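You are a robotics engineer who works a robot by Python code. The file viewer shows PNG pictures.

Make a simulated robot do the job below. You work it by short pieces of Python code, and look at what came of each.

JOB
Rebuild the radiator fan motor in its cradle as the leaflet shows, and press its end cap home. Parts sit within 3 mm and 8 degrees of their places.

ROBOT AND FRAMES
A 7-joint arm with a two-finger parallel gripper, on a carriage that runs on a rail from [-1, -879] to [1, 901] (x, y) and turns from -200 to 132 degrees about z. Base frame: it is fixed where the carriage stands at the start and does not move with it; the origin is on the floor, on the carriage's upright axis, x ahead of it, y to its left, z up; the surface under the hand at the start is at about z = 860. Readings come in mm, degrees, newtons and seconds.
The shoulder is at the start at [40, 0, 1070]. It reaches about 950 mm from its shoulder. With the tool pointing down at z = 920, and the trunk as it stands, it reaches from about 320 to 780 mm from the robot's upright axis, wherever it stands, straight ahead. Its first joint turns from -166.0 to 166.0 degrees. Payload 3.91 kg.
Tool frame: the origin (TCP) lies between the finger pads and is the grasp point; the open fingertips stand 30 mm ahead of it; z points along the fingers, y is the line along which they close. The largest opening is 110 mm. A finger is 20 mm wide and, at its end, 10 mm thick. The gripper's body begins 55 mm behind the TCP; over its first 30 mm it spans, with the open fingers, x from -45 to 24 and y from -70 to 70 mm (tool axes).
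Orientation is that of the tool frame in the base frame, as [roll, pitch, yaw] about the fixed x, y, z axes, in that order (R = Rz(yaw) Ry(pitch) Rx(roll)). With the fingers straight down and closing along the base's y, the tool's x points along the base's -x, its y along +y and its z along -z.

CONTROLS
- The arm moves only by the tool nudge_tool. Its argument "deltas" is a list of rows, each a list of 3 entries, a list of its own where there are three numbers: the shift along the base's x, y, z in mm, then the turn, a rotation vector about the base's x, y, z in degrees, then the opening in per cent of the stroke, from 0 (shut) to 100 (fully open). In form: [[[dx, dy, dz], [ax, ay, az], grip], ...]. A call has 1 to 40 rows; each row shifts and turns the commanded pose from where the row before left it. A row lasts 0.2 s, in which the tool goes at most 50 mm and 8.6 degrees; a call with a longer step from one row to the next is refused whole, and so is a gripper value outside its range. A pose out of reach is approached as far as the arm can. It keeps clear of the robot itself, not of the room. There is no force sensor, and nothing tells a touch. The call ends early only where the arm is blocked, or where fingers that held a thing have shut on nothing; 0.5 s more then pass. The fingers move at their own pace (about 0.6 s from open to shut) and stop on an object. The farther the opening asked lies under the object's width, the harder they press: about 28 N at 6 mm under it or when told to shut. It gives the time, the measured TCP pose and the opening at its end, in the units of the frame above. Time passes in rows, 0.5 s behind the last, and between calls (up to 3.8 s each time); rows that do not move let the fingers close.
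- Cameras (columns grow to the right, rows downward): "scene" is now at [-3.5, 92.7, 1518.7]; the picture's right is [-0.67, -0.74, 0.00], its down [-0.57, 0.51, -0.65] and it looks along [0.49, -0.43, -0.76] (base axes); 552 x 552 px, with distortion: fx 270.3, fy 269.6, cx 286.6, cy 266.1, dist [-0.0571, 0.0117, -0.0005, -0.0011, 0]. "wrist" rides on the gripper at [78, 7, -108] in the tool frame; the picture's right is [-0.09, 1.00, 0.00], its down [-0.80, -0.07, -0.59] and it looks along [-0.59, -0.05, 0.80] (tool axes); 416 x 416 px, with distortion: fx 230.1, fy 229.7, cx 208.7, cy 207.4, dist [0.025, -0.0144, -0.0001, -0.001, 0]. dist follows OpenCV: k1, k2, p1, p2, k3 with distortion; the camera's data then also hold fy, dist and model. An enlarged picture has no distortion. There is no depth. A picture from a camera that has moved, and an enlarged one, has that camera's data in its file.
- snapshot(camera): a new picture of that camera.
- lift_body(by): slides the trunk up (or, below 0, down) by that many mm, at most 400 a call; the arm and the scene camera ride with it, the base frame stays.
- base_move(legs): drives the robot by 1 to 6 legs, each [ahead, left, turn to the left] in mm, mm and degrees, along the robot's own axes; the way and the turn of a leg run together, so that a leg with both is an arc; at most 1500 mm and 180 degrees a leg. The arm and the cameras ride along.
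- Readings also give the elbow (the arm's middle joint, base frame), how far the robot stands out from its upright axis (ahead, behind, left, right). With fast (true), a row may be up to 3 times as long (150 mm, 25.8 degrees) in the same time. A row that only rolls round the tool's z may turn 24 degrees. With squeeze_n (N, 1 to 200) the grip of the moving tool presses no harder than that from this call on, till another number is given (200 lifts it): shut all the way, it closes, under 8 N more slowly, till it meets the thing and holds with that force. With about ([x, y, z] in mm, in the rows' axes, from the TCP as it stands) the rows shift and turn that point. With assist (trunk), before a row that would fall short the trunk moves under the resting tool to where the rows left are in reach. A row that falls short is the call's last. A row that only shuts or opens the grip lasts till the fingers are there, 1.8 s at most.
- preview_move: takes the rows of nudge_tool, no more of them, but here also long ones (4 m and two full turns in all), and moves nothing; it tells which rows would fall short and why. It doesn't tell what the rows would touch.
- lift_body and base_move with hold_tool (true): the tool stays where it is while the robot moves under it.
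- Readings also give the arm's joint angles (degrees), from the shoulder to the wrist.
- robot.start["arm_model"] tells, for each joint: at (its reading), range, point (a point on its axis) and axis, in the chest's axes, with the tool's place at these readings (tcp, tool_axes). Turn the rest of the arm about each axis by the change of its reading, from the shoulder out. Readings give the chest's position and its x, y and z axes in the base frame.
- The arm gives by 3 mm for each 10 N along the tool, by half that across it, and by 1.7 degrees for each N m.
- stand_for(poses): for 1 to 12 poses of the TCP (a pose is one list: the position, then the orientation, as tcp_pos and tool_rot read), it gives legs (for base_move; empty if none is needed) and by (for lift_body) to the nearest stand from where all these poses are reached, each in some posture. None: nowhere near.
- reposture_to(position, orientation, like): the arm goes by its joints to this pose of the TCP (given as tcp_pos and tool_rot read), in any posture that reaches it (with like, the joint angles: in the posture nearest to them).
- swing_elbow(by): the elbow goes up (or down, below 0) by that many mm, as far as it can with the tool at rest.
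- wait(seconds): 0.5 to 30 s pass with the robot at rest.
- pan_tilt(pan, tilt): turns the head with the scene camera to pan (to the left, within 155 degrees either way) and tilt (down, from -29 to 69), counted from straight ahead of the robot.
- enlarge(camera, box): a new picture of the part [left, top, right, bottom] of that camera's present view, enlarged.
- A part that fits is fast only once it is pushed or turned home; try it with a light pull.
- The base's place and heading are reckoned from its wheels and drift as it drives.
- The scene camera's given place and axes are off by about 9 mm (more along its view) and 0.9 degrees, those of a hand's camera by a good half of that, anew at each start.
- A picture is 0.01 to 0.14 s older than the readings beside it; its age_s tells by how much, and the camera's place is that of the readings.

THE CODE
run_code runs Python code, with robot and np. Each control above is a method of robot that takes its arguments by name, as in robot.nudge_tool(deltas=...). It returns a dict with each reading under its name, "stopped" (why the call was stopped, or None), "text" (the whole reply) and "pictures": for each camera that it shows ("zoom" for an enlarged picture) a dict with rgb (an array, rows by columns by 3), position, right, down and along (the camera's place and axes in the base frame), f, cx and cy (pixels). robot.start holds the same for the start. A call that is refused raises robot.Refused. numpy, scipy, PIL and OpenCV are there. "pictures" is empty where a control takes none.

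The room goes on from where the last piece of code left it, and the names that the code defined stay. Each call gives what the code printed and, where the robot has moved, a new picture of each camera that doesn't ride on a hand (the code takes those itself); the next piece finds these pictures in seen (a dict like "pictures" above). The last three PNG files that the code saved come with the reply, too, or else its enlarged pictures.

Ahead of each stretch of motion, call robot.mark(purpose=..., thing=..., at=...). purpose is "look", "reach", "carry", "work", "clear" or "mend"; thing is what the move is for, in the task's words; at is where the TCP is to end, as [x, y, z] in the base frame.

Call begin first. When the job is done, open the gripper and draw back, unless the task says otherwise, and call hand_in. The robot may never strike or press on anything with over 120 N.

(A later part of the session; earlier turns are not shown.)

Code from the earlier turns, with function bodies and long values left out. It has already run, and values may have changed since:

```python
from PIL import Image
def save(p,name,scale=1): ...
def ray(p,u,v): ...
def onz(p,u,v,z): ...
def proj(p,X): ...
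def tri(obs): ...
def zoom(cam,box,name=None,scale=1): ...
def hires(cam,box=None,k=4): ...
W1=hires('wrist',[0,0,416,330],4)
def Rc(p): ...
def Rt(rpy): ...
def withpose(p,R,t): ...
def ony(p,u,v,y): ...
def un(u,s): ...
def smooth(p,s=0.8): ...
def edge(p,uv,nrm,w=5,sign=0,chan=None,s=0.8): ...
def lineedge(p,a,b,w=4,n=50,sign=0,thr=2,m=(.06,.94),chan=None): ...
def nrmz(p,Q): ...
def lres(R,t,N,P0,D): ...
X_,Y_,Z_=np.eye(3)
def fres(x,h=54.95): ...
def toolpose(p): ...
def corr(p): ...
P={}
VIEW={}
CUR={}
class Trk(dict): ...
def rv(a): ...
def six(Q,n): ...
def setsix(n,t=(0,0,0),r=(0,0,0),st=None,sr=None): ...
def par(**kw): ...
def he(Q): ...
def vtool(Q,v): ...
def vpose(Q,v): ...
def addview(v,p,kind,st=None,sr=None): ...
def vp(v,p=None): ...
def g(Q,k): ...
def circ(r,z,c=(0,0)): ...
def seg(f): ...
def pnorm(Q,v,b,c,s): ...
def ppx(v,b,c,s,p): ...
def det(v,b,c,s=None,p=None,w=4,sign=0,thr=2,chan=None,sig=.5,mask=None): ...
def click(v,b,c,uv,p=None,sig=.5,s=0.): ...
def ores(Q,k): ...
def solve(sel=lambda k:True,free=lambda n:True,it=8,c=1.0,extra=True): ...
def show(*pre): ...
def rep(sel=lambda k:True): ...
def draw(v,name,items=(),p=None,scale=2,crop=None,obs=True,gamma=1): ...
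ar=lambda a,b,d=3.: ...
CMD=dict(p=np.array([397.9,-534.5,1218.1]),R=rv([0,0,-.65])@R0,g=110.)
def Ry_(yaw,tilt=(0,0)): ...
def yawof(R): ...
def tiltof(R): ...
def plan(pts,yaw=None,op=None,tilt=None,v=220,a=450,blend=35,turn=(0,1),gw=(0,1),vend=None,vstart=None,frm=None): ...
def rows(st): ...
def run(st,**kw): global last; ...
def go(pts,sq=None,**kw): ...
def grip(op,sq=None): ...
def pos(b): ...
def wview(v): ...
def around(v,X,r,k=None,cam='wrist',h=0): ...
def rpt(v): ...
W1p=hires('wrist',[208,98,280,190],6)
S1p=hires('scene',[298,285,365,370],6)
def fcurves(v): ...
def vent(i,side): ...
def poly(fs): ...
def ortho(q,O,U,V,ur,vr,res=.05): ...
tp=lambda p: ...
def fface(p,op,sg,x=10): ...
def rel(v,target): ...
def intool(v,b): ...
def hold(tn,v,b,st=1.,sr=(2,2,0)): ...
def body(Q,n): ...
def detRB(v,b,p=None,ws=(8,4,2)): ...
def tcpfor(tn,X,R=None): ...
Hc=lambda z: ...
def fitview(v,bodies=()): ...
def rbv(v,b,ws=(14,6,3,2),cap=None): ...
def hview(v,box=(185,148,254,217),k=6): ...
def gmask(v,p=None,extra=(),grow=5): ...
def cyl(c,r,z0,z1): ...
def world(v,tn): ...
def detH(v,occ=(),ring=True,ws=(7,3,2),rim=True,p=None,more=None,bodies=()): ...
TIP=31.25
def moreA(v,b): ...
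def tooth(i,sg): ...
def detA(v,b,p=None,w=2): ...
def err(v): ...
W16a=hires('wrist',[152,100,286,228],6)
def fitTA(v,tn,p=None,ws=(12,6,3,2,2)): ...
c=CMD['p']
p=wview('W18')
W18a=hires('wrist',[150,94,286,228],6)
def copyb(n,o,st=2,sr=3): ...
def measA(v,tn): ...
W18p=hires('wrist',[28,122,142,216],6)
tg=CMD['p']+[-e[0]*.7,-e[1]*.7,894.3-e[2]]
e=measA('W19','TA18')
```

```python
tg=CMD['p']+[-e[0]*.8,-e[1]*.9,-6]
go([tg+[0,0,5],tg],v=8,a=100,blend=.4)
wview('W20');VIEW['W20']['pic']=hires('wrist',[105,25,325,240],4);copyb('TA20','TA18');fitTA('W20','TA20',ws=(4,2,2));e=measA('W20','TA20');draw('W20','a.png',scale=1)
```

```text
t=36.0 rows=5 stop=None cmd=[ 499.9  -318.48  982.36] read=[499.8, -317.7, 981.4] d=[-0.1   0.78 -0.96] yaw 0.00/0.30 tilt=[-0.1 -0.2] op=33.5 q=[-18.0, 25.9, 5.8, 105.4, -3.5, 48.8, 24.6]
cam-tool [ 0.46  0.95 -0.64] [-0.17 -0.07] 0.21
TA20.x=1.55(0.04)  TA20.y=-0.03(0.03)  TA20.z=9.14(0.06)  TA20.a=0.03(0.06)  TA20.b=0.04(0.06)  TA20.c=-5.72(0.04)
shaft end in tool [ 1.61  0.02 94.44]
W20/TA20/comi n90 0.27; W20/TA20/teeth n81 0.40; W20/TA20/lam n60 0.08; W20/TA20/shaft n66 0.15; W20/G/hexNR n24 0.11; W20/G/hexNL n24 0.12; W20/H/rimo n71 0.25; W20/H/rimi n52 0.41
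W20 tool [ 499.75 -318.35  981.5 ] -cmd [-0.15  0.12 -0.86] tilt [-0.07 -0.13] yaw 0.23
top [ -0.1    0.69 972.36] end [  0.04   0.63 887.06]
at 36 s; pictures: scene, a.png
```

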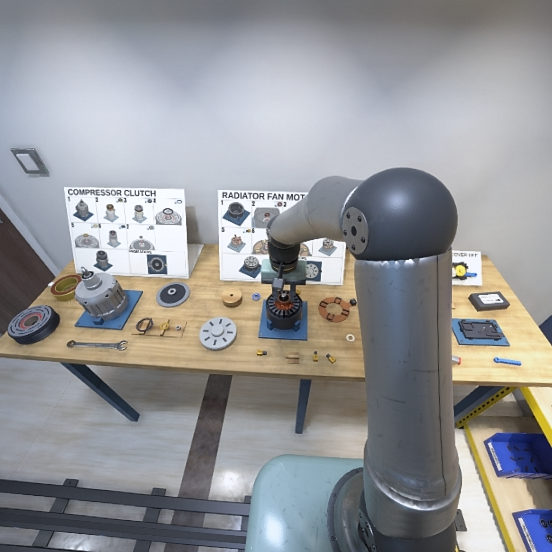

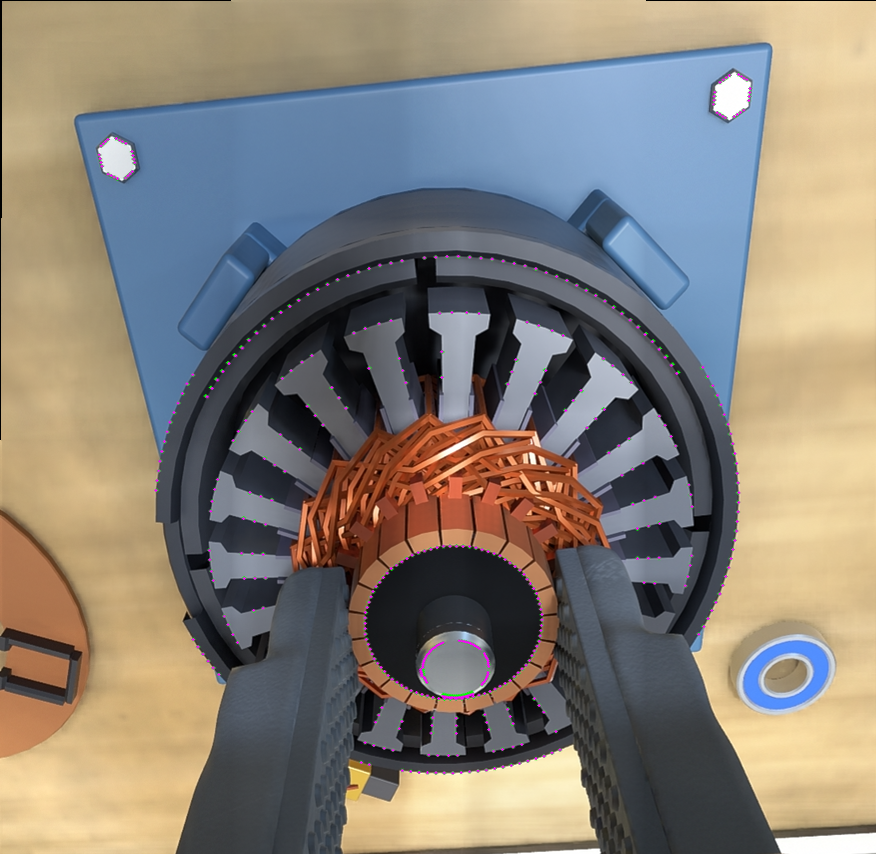

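```python
tg=CMD['p']+[0,-.25,-20]
go([tg],v=25,a=100,vend=(5,10))
wview('W21');VIEW['W21']['pic']=hires('wrist',[95,25,335,245],4);copyb('TA21','TA18');fitTA('W21','TA21',ws=(6,3,2));e=measA('W21','TA21');draw('W21','a.png',scale=1)
```

```text
t=37.6 rows=7 stop=None cmd=[ 499.9  -318.73  962.36] read=[501.6, -318.9, 964.4] d=[ 1.7  -0.17  2.04] yaw 0.00/0.30 tilt=[-0.1 -0.1] op=33.5 q=[-18.1, 27.6, 5.6, 106.0, -3.8, 46.6, 24.7]
cam-tool [ 0.86 -0.32  2.21] [-0.13  0.03] 0.14
TA21.x=1.54(0.04)  TA21.y=-0.02(0.03)  TA21.z=9.12(0.06)  TA21.a=0.02(0.06)  TA21.b=0.14(0.06)  TA21.c=-5.75(0.04)
shaft end in tool [ 1.74  0.01 94.42]
W21/TA21/comi n90 0.26; W21/TA21/teeth n79 0.39; W21/TA21/lam n56 0.05; W21/TA21/shaft n66 0.19; W21/G/hexNR n24 0.11; W21/G/hexNL n24 0.07; W21/H/rimo n75 0.19; W21/H/rimi n39 0.69
W21 tool [ 500.44 -318.53  964.93] -cmd [0.54 0.19 2.57] tilt [-0.08 -0.09] yaw 0.26
top [  0.6    0.52 955.81] end [  0.52   0.44 870.51]
at 38 s; pictures: scene, a.png
```

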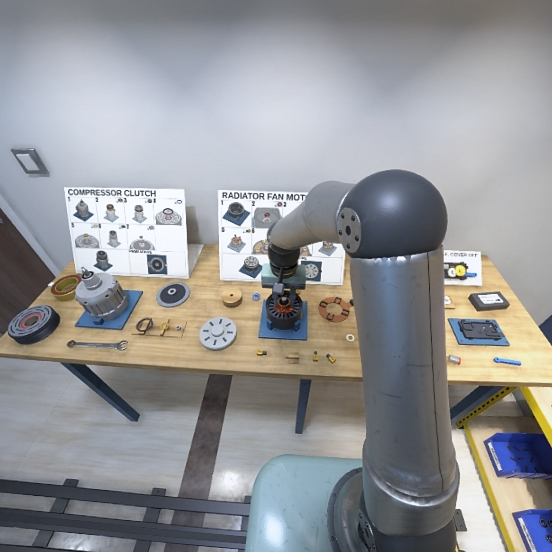

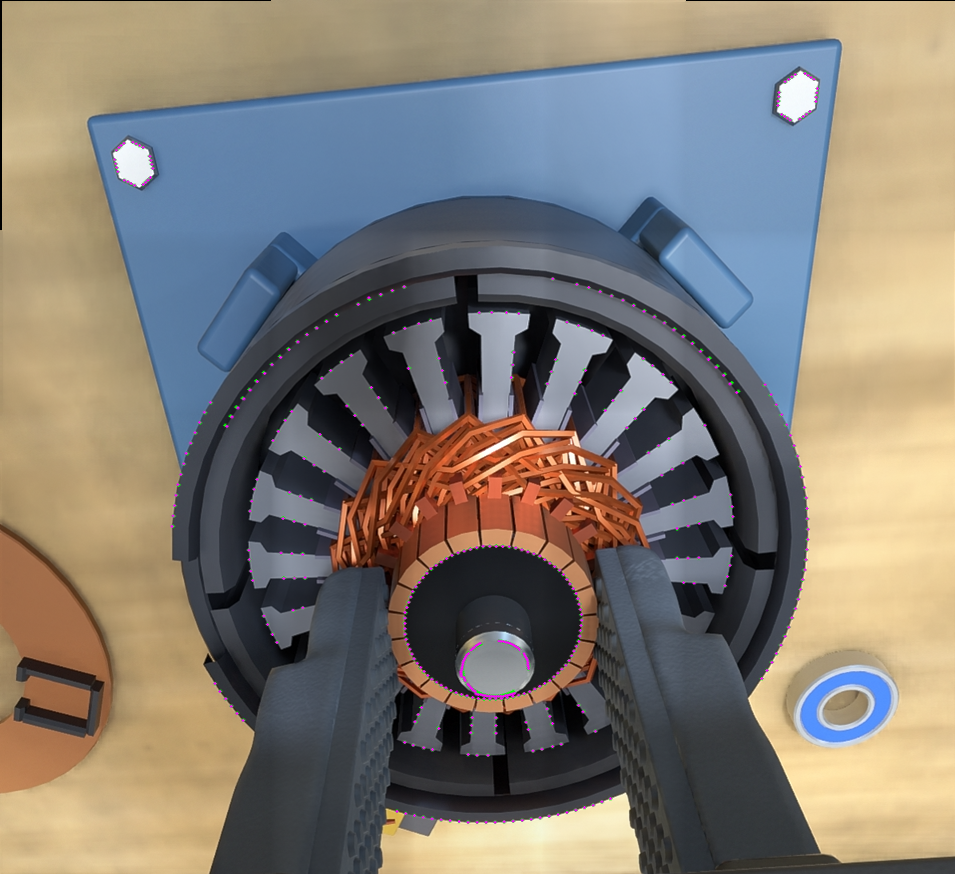

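```python
W21p=hires('wrist',[5,140,130,240],6)
solve();show('H.','h_','he')
ZT=858.2
def top(v,p,c,r=60,res=.12,name=None,gamma=1,yaw=0):
    Rz=rv([0,0,yaw]);im=ortho(vp(v,p),c,Rz@-Y_,Rz@-X_,(-r,r),(-r,r),res)
    if gamma!=1: im=(255*(im/255.)**gamma).astype(np.uint8)
    if name: Image.fromarray(im).save(name)
    return im
c=onz(vp('W18',VIEW['W18']['raw']),*un((183,345),2),860);print(c)
top('W21',W21p,c,85,.15,'a.png',.8);top('W1',W1p,c,85,.15,'b.png',.8);save(W21p,'c.png',2)
```

```text
H.x=498.49(0.21)  H.y=-319.11(0.16)  H.c=-0.01(0.07)
h_bs=62.03(0.06)  h_zb=868.42(0.31)  h_zr=889.84(0.30)  h_ro=15.65(0.02)  h_ri=12.45(0.02)  h_zf=885.35(0.30)  h_rh=5.88(0.02)  h_zrim=932.79(0.28)  h_Ro=52.98(0.05)  h_Ri=49.55(0.05)  h_zm=926.85(0.00)  h_Rm=45.00(0.00)  h_hx=3.96(0.01)
he.x=0.14(0.16)  he.y=0.02(0.09)  he.z=-0.00(0.24)  he.a=0.03(0.03)  he.b=0.01(0.03)  he.c=-0.08(0.05)
[ 542.3  -473.44  860.  ]
at 38 s; pictures: a.png, b.png, c.png
```

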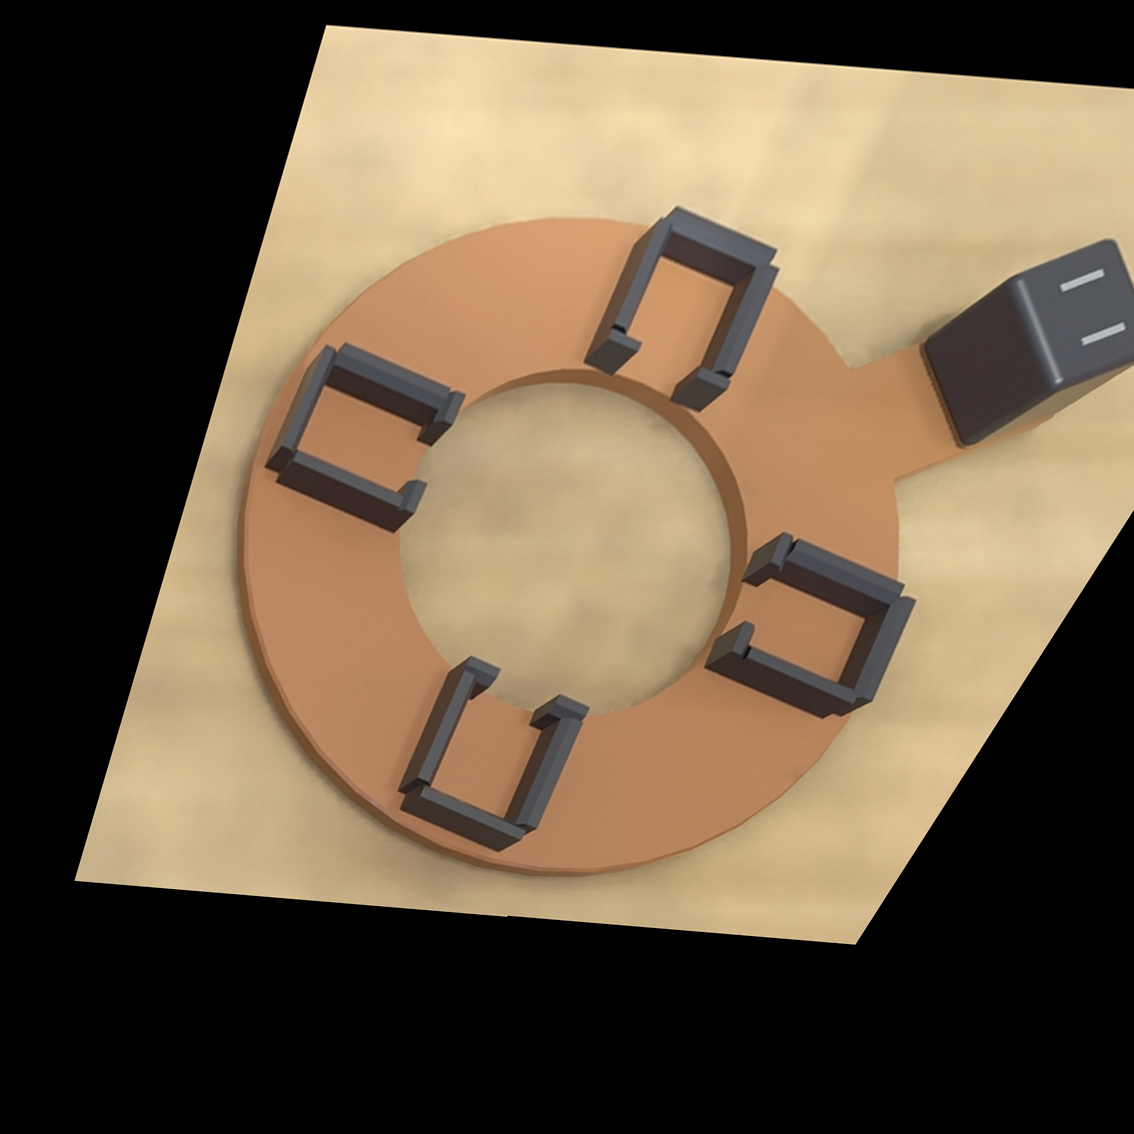

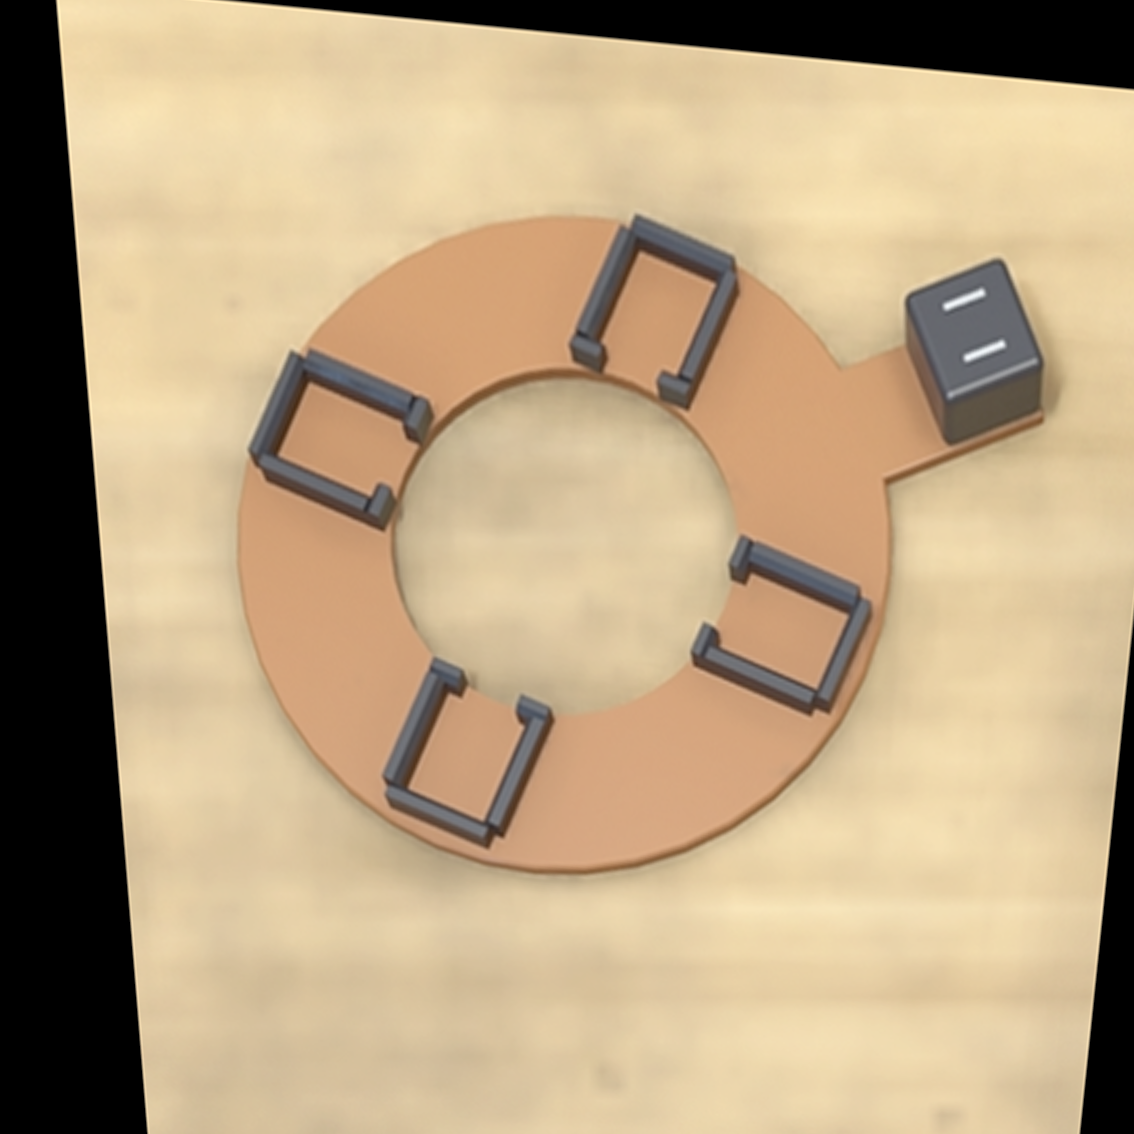

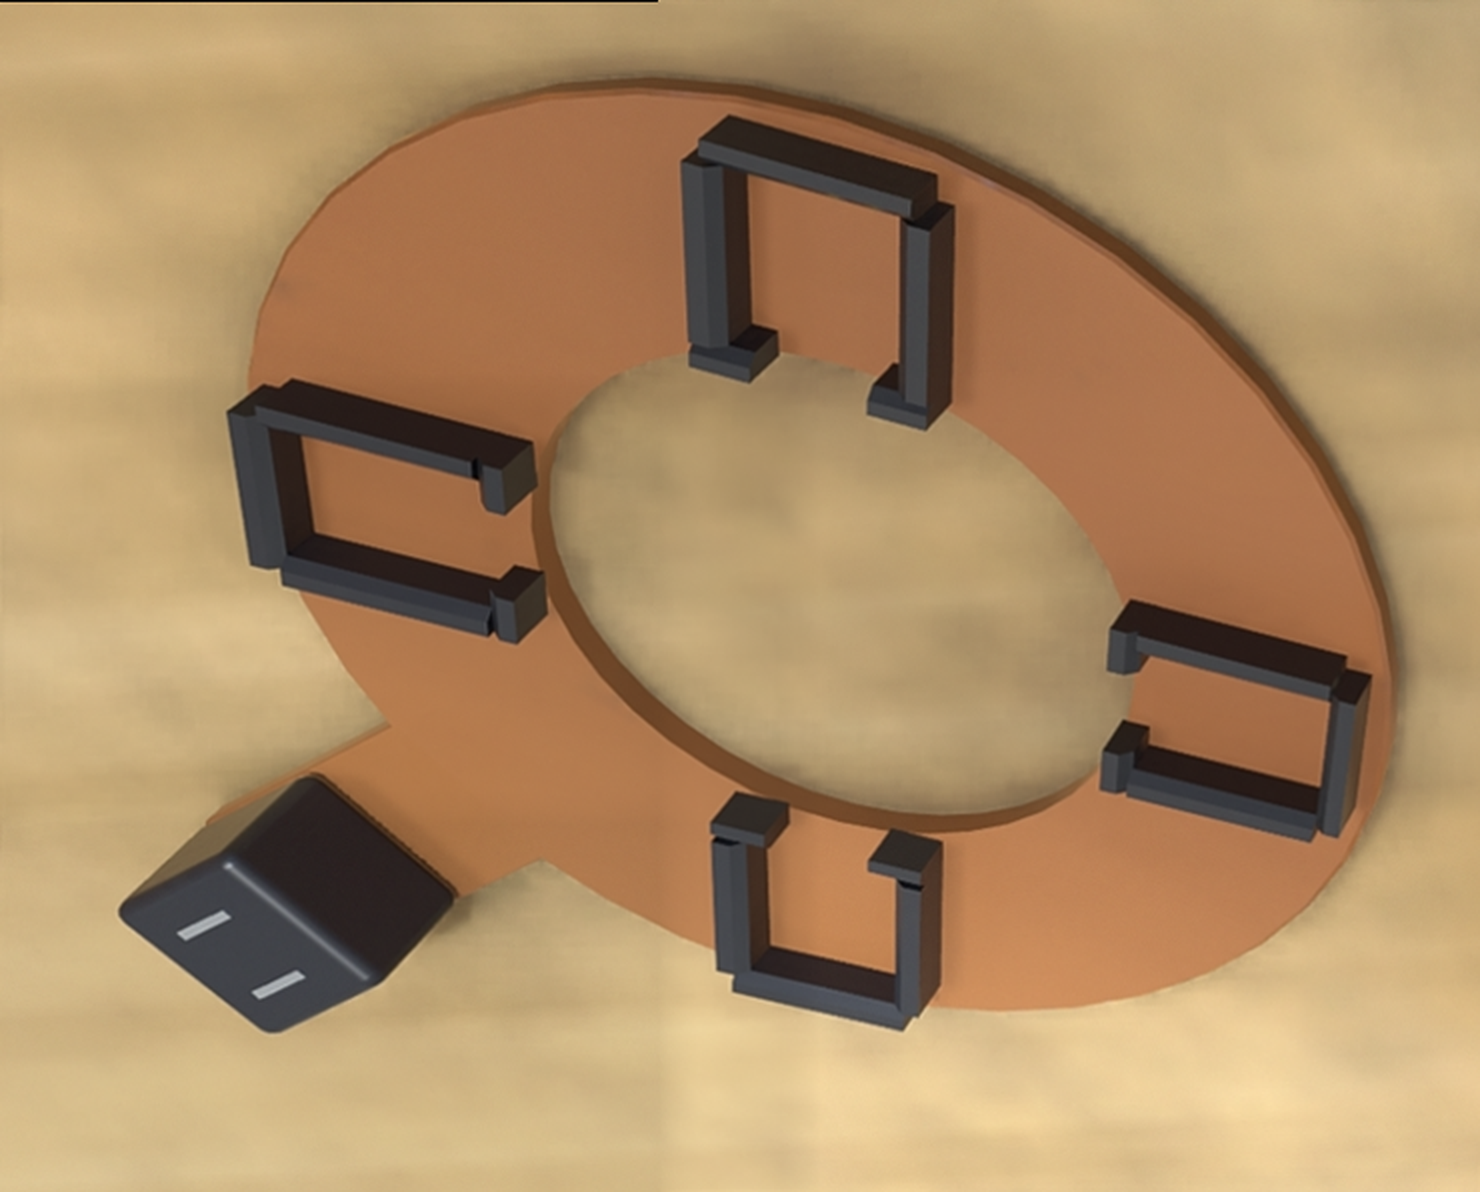

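```python
setsix('P',(545.8,-473.4,860.2),(0,0,-68),st=3,sr=(0,0,3))
par(p_R=49,p_r=26,p_t=(2,.5),p_wi=6.5,p_wo=8.7,p_bi=44.3,p_bo=46.5,p_tw=9,k_0=59,k_1=74,k_w=8.5,k_h=14,k_pc=66.5,k_py=4,p_Rb=49)
def holders(Q):
    S=[]
    for i in range(4):
        wi,wo,bi,bo=Q['p_wi'],Q['p_wo'],Q['p_bi'],Q['p_bo']
        for a in([[29,-wo],[42,-wo]],[[bo,-6],[bo,6]],[[42,wo],[29,wo]],[[31,wi],[41,wi]],[[bi,3.5],[bi,-3.5]],[[41,-wi],[31,-wi]]):
            S.append(np.c_[np.array(a,float),[0,0]]@RZ45[i].T)
    return S
RZ45=[rv([0,0,45+90*i]) for i in range(4)]
CUR['hold']=poly(holders);s_h=np.array([i+t for i in range(24) for t in(.1,.3,.5,.7,.9)])
CUR['tab']=poly(lambda Q:[[[50,-Q['p_tw'],0],[57,-Q['p_tw'],0]],[[57,Q['p_tw'],0],[50,Q['p_tw'],0]]])
CUR.update(pR=circ('p_R',0),pr=circ('p_r',0),pRb=circ('p_Rb',lambda Q:-Q['p_t']),prb=circ('p_r',lambda Q:-Q['p_t']))
for n,sg in(('pinA',1),('pinB',-1)): CUR[n]=lambda Q,s,sg=sg:np.tile([Q['k_pc'],sg*Q['k_py'],Q['k_h']],(len(s),1))
def boxc(x0,x1,w,z0,z1):
    def f(Q):
        a,b,c_=g(Q,x0),g(Q,x1),g(Q,w);V=[[a,-c_],[b,-c_],[b,c_],[a,c_],[a,-c_]]
        return [[V[i]+[g(Q,z)],V[i+1]+[g(Q,z)]] for z in(z1,z0) for i in range(4)]
    return poly(f)
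CUR['conn']=boxc('k_0','k_1','k_w',0,'k_h')
def facing(v,b,c,s):
    s=np.asarray(s,float);X=CUR[c](P,s);d=CUR[c](P,s+1e-3)-X;n=np.c_[d[:,1],-d[:,0],0*s];n/=np.linalg.norm(n,axis=1)[:,None]
    Rb,tb=body(P,b);cam=Rb.T@((he(P) if b.startswith('T') else vpose(P,v))[1]-tb);u=cam-X
    return (u*n).sum(1)/np.linalg.norm(u,axis=1)
def detP(v,b,p=None,w=2,occ=(),outer=True,inner=True):
    m=gmask(v,p,occ);s=ar(0,360,3.);so=ar(15,346,3.)
    det(v,b,'hold',s_h[facing(v,b,'hold',s_h)>.06],p=p,sign=1,chan=(1,0,-.6),w=min(w,8),thr=6,mask=m)
    ch=(-.6,1,0)
    if outer:
        det(v,b,'pR',so[facing(v,b,'pR',so)<-.05],p=p,sign=1,chan=ch,w=w,thr=3,mask=m)
        f=facing(v,b,'pRb',so)>.15
        if f.any(): det(v,b,'pRb',so[f],p=p,sign=1,chan=ch,w=w,thr=3,mask=m,sig=1)
    if inner:
        f=facing(v,b,'pr',s)>.05
        if f.any(): det(v,b,'pr',s[f],p=p,sign=-1,chan=ch,w=w,thr=3,mask=m)
        det(v,b,'prb',s[facing(v,b,'pr',s)<-.15],p=p,sign=-1,chan=ch,w=w,thr=3,mask=m,sig=1)
PV=(('W21',W21p),('W18',W18p),('W1',W1p),('S1',S1p))
for w in(6,4,2,2):
    for v,p in PV: detP(v,'P',p,w if v in('W21','W18') else min(w,3))
    solve(sel=lambda k:k[1]=='P',free=lambda n:n[:2] in('P.','p_'),extra=False)
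click('W21','P','pinB',un((204,925),2),W21p);click('W21','P','pinA',un((279,985),2),W21p)
for n,(u,v_) in(('pinA',(965,299)),('pinB',(985,351))): click('W1','P',n,proj(vp('W1',W1p),c+[85-v_*.15,85-u*.15,0])[0],W1p)
solve();show('P.','p_','k_');rep(lambda k:k[1]=='P')
bx=[('P','conn',np.linspace(0,3.999,41)),('P','conn',np.linspace(4,7.999,41)),('P','tab',np.array([0,.99])),('P','tab',np.array([1,1.99]))]
draw('W21','a.png',bx,p=W21p);draw('W1','b.png',bx,p=W1p,scale=3,crop=(0,200,450,560))
```

```text
P.x=545.10(0.30)  P.y=-473.21(0.24)  P.z=861.57(0.33)  P.c=-68.44(0.06)
p_R=48.78(0.05)  p_r=25.77(0.03)  p_t=2.60(0.08)  p_wi=6.91(0.03)  p_wo=9.29(0.03)  p_bi=44.51(0.06)  p_bo=46.68(0.05)  p_tw=9.00(0.00)  p_Rb=48.81(0.06)
k_0=59.00(0.00)  k_1=74.00(0.00)  k_w=8.50(0.00)  k_h=14.64(0.14)  k_pc=65.98(0.15)  k_py=4.03(0.06)
W21/P/hold n60 0.19; W21/P/pR n48 0.26; W21/P/pRb n42 0.24; W21/P/pr n40 0.22; W21/P/prb n56 0.16; W18/P/hold n60 0.14; W18/P/pR n48 0.38; W18/P/pRb n41 0.29; W18/P/pr n41 0.20; W18/P/prb n56 0.12; W1/P/hold n60 0.05; W1/P/pR n51 0.18; W1/P/pRb n38 0.16; W1/P/pr n48 0.13; W1/P/prb n51 0.20; S1/P/hold n55 0.06; S1/P/pR n51 0.21; S1/P/pRb n47 0.14; S1/P/pr n52 0.17; S1/P/prb n52 0.07; W21/P/pinB n2 0.27; W21/P/pinA n2 0.29; W1/P/pinA n2 0.17; W1/P/pinB n2 0.09
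at 38 s; pictures: a.png, b.png
```

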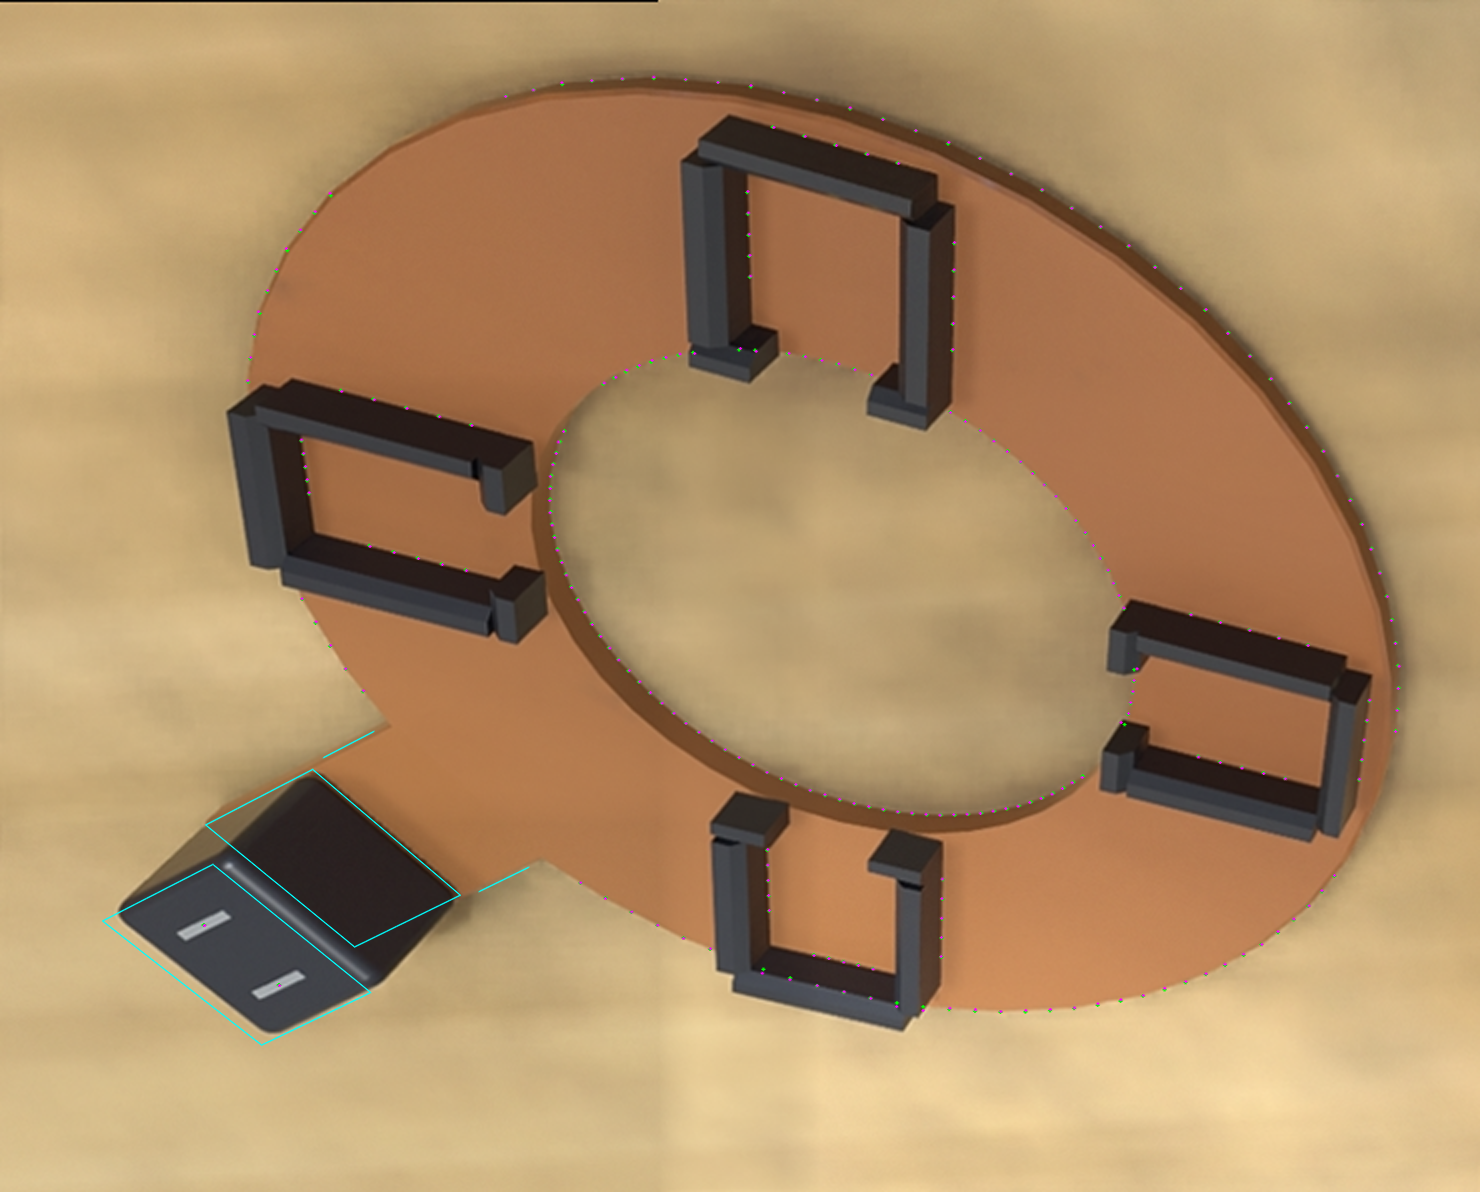

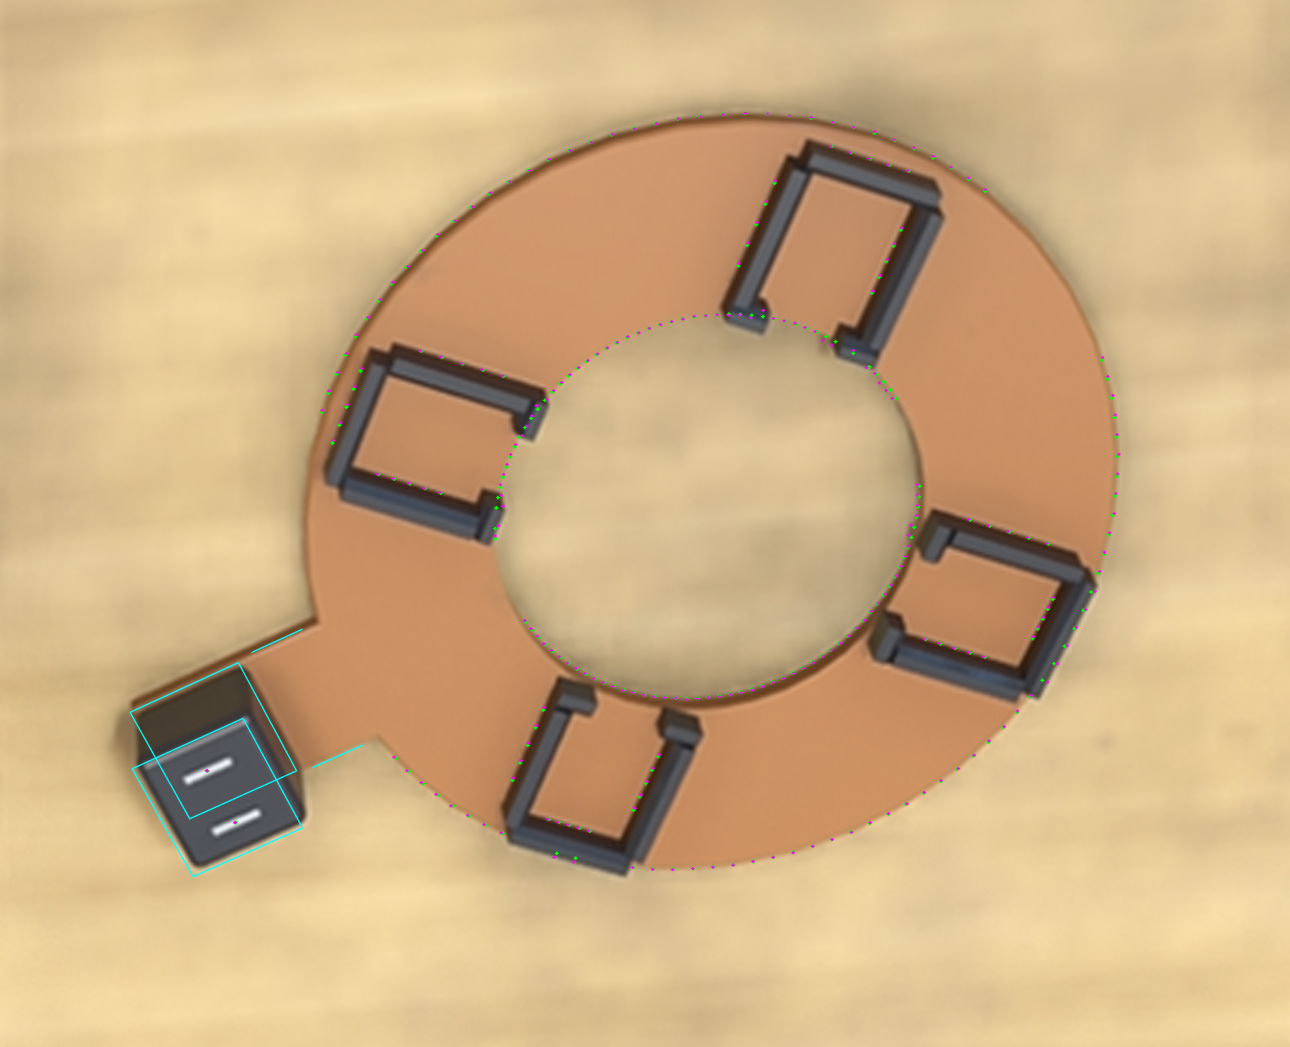

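```python
print('tray edge',onz(vp('W1',W1),790,680,883),onz(vp('W1',W1),755,410,883))
par(k_0=58,k_1=74,k_w=9)
def bp(b,X): R,t=body(P,b);return t+R@np.array(X,float)
robot.mark(purpose='clear',thing='armature',at=[500,-319,1005])
run([dict(CMD,p=CMD['p']+[0,0,1.5],g=44)])
k=bp('P',[66,0,0]);tg=np.array([k[0],k[1],913]);c=CMD['p']
robot.mark(purpose='reach',thing='brush plate',at=[k[0],k[1],k[2]+3.5+TIP])
go([[c[0],c[1],1018],[tg[0],tg[1],985],tg],yaw=P['P.c']+90,op=30,blend=[25,50],turn=(.15,.8),gw=(.3,.7),v=200,a=350,vend=(15,40))
p=wview('W22');VIEW['W22']['pic']=hires('wrist',[190,85,400,245],4)
for w in(12,6,3,2): detP('W22','P',w=w);fitview('W22')
solve();rpt('W22');rep(lambda k:k[0]=='W22');show('P.','p_');R,t=vtool(P,'W22');print(R.T@(bp('P',[66,0,0])-t))
draw('W22','a.png',bx,scale=1.6)
```

```text
tray edge [ 546.84 -579.2   883.  ] [ 411.92 -577.59  883.  ]
t=38.3 rows=1 stop=None cmd=[ 499.9  -318.73  963.86] read=[500.3, -318.5, 966.2] d=[0.4  0.23 2.34] yaw 0.00/0.30 tilt=[-0.1 -0.1] op=44.3 q=[-18.1, 27.4, 5.6, 106.2, -3.7, 46.6, 24.7]
t=41.3 rows=13 stop=None cmd=[ 569.36 -534.59  913.  ] read=[567.7, -534.1, 911.8] d=[-1.66  0.49 -1.2 ] yaw 21.56/21.50 tilt=[0.06 0.13] op=29.5 q=[8.0, 36.6, 7.0, 100.5, -6.0, 43.4, -20.0]
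cam-tool [-1.19  0.61 -1.3 ] [0.08 0.18] 21.34
W22 tool [ 568.4  -533.98  911.96] -cmd [-0.96  0.61 -1.04] tilt [0.13 0.08] yaw 21.35
W22/P/hold n37 0.49; W22/P/pR n51 0.36; W22/P/pRb n21 0.78; W22/P/pr n40 0.24; W22/P/prb n54 0.25
P.x=544.96(0.26)  P.y=-473.24(0.21)  P.z=861.50(0.31)  P.c=-68.45(0.05)
p_R=48.81(0.04)  p_r=25.75(0.03)  p_t=2.51(0.06)  p_wi=7.00(0.03)  p_wo=9.27(0.03)  p_bi=44.51(0.05)  p_bo=46.65(0.05)  p_tw=9.00(0.00)  p_Rb=48.83(0.05)
[-0.53 -1.03 50.46]
at 41 s; pictures: scene, a.png
```

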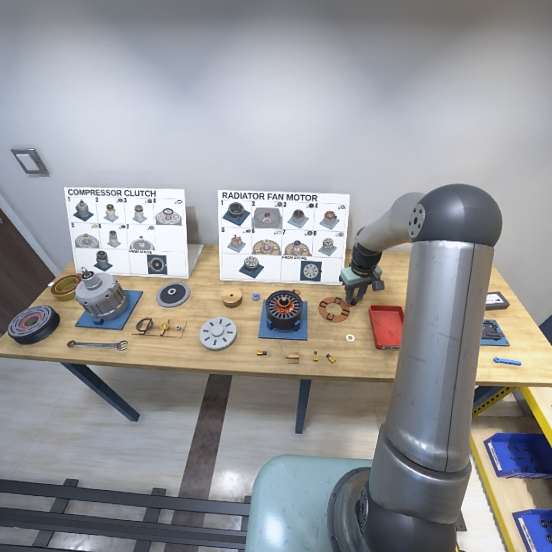

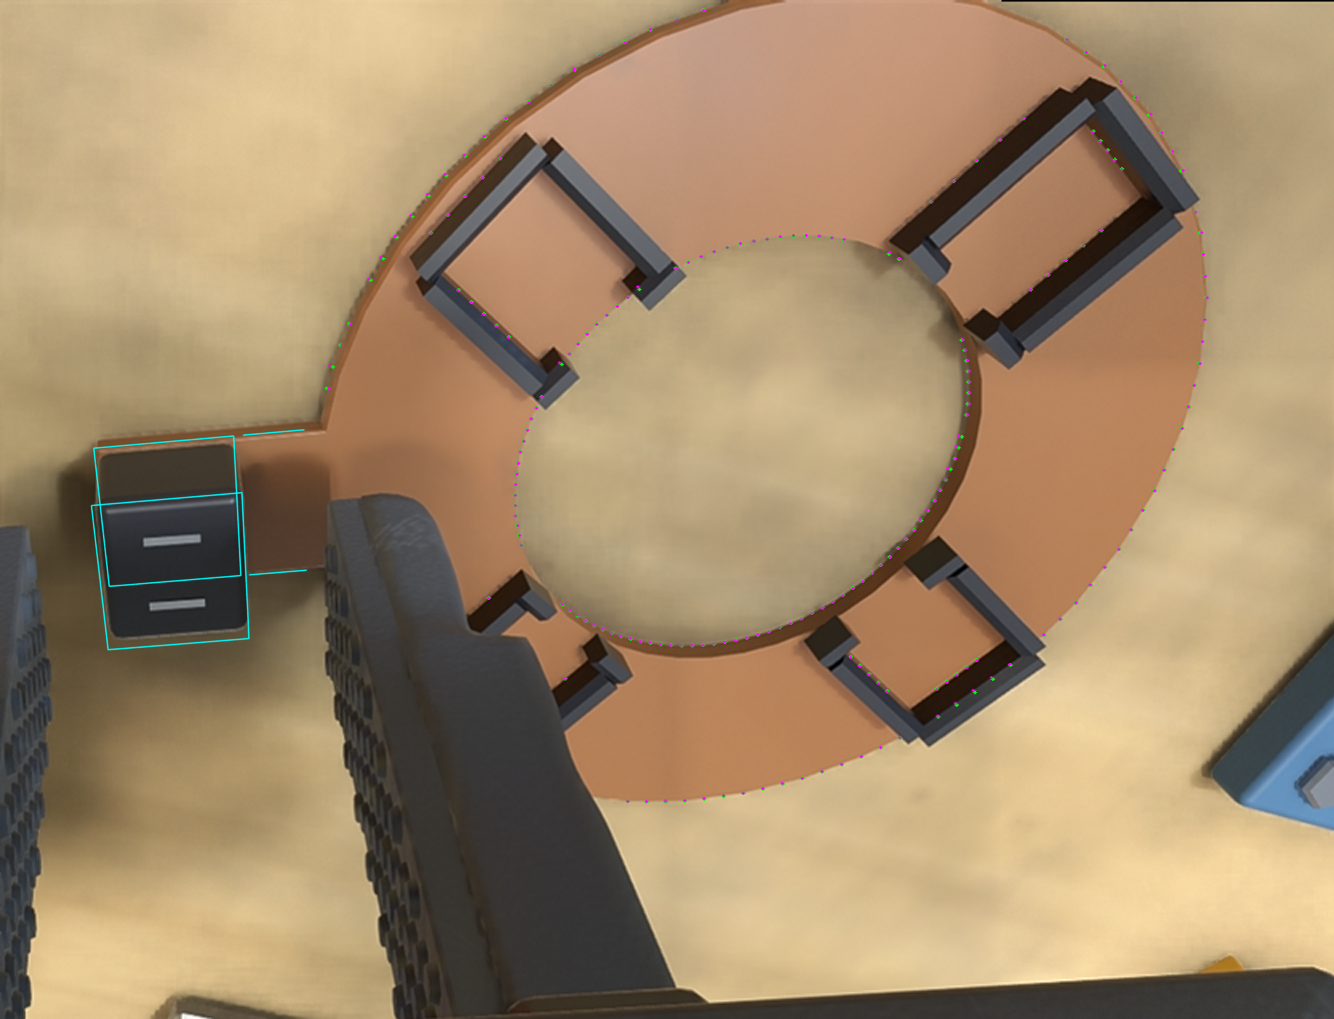

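```python
par(k_0=59,k_1=73,k_w=8)
goal=bp('P',[66,0,3.3+TIP]);tg=goal-.5*err('W22')
go([tg+[0,0,10],tg],v=50,a=150,blend=5,op=24)
wview('W23');VIEW['W23']['pic']=hires('wrist',[190,90,416,255],4)
for w in(12,6,3,2): detP('W23','P',w=w);fitview('W23')
rpt('W23');R,t=vtool(P,'W23');print(R.T@(bp('P',[66,0,0])-t))
grip(0,sq=28)
def fitTP(v,tn,p=None,ws=(12,6,3,2,2),**kw):
    for w in ws:
        detP(v,tn,p,w,**kw);solve(sel=lambda k:k[:2]==(v,tn),free=lambda n:n.startswith(tn+'.'),extra=False)
    show(tn+'.')
wview('W24');VIEW['W24']['pic']=hires('wrist',[190,90,416,255],4)
hold('TP24','W23','P',st=2,sr=2);show('TP24');fitTP('W24','TP24');rep(lambda k:k[0]=='W24')
draw('W24','a.png',scale=1.5)
```

```text
t=42.6 rows=4 stop=None cmd=[ 569.68 -534.93  896.57] read=[569.4, -536.2, 896.0] d=[-0.28 -1.27 -0.57] yaw 21.56/21.90 tilt=[0.02 0.22] op=23.5 q=[8.0, 38.4, 6.9, 100.4, -6.4, 41.8, -20.4]
cam-tool [ 0.55  0.58 -1.05] [0.02 0.14] 21.84
W23 tool [ 569.58 -534.85  895.94] -cmd [-0.1   0.08 -0.63] tilt [0.1  0.16] yaw 21.85
[ 0.2   0.26 34.44]
t=43.2 rows=1 stop=None cmd=[ 569.68 -534.93  896.57] read=[568.5, -535.3, 895.0] d=[-1.18 -0.37 -1.57] yaw 21.56/21.40 tilt=[0.11 0.26] op=15.2 q=[7.9, 38.2, 6.8, 100.6, -6.3, 41.6, -19.9]
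cam-tool [-0.    0.18 -0.81] [0.01 0.11] 21.39
TP24.x=-0.14(0.00)  TP24.y=66.26(0.00)  TP24.z=34.62(0.00)  TP24.a=-0.15(0.00)  TP24.b=-0.11(0.00)  TP24.c=-90.30(0.00)
TP24.x=-0.22(0.04)  TP24.y=65.75(0.04)  TP24.z=34.39(0.08)  TP24.a=-0.16(0.07)  TP24.b=-0.04(0.06)  TP24.c=-89.92(0.05)
W24/TP24/hold n42 0.27; W24/TP24/pR n59 0.25; W24/TP24/pRb n21 0.53; W24/TP24/pr n40 0.27; W24/TP24/prb n56 0.20
at 43 s; pictures: scene, a.png
```

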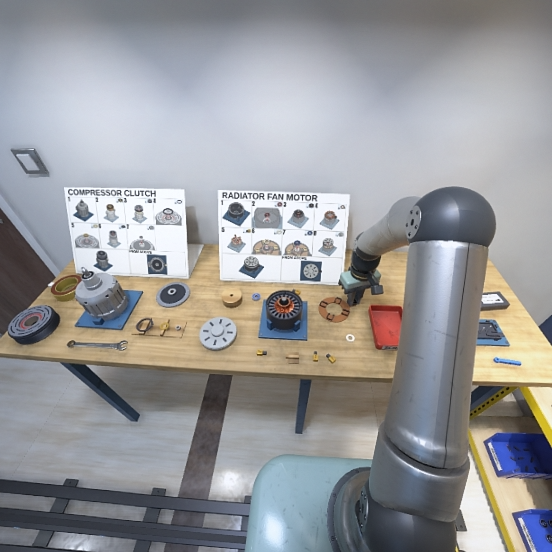

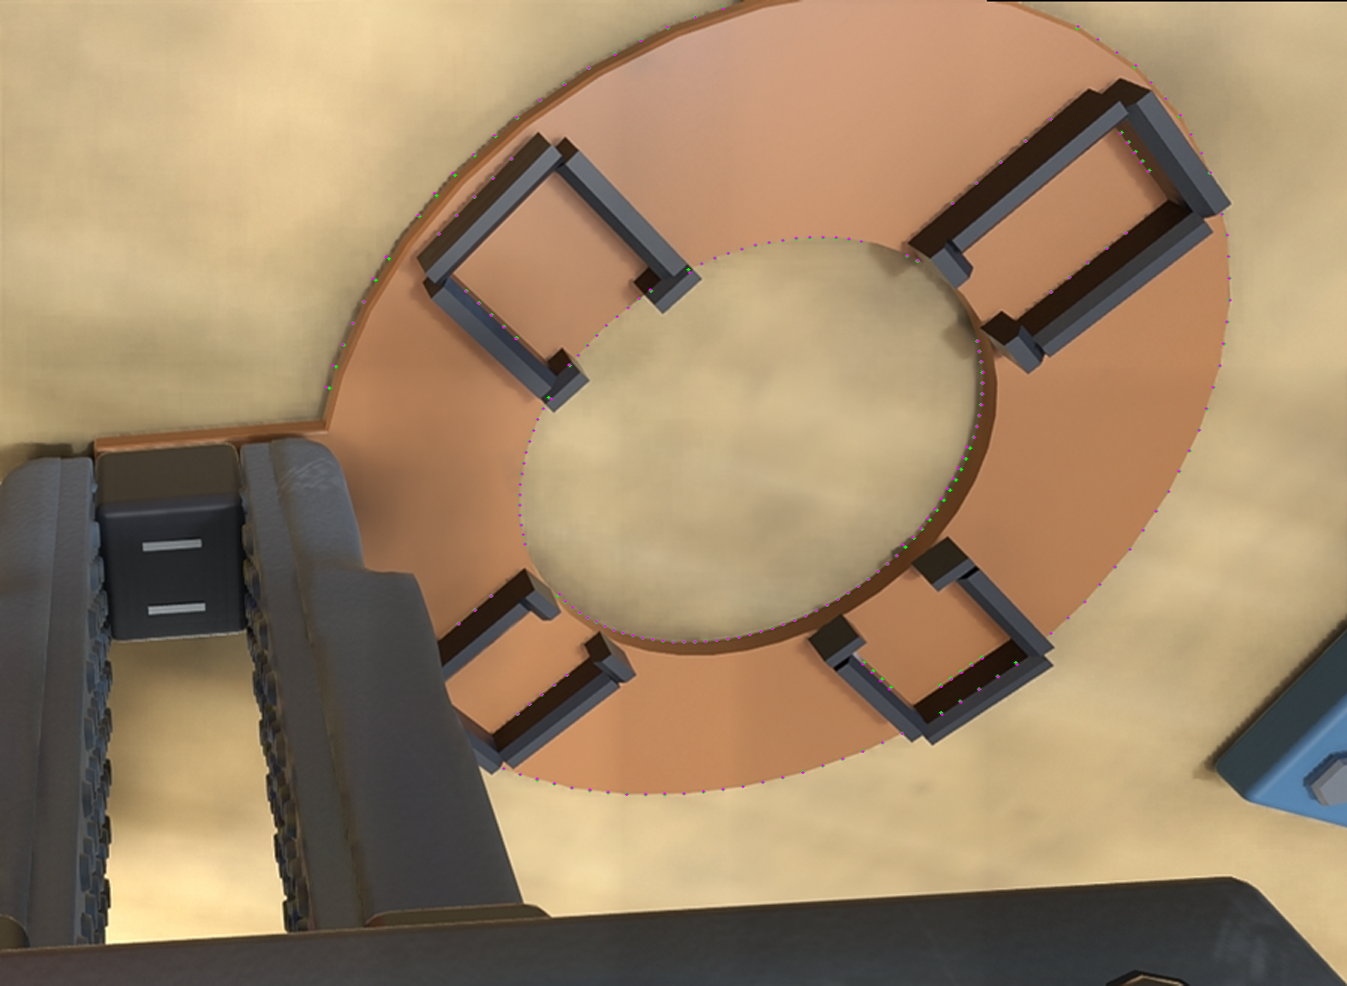

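```python
tg=tcpfor('TP24',Hc(946),Ry_(0))
robot.mark(purpose='carry',thing='brush plate',at=[tg[0],tg[1],966])
c=CMD['p']
r=go([[c[0],c[1],1012],[tg[0],tg[1],1015],tg],yaw=-.2,turn=(.25,.8),blend=[55,18],v=130,a=220,vend=(18,35),vstart=(6,40))
p=wview('W25');VIEW['W25']['pic']=hires('wrist',[185,10,416,255],4)
copyb('TP25','TP24');fitTP('W25','TP25',outer=False,inner=False)
draw('W25','a.png',[('H','rimo'),('H','rimi'),('TP25','pR'),('TP25','pr')],scale=1.4)
```

```text
t=46.7 rows=16 stop=None cmd=[ 498.24 -384.87  980.39] read=[498.6, -385.5, 979.6] d=[ 0.36 -0.63 -0.79] yaw -0.20/-0.10 tilt=[-0.1 -0.1] op=15.2 q=[-9.9, 23.5, 6.3, 109.9, -3.6, 46.8, 17.6]
cam-tool [ 1.53 -0.82 -0.17] [-0.11  0.06] -0.14
TP25.x=-0.34(0.07)  TP25.y=65.68(0.07)  TP25.z=34.31(0.14)  TP25.a=-0.12(0.14)  TP25.b=-0.13(0.09)  TP25.c=-90.00(0.06)
at 47 s; pictures: scene, a.png
```

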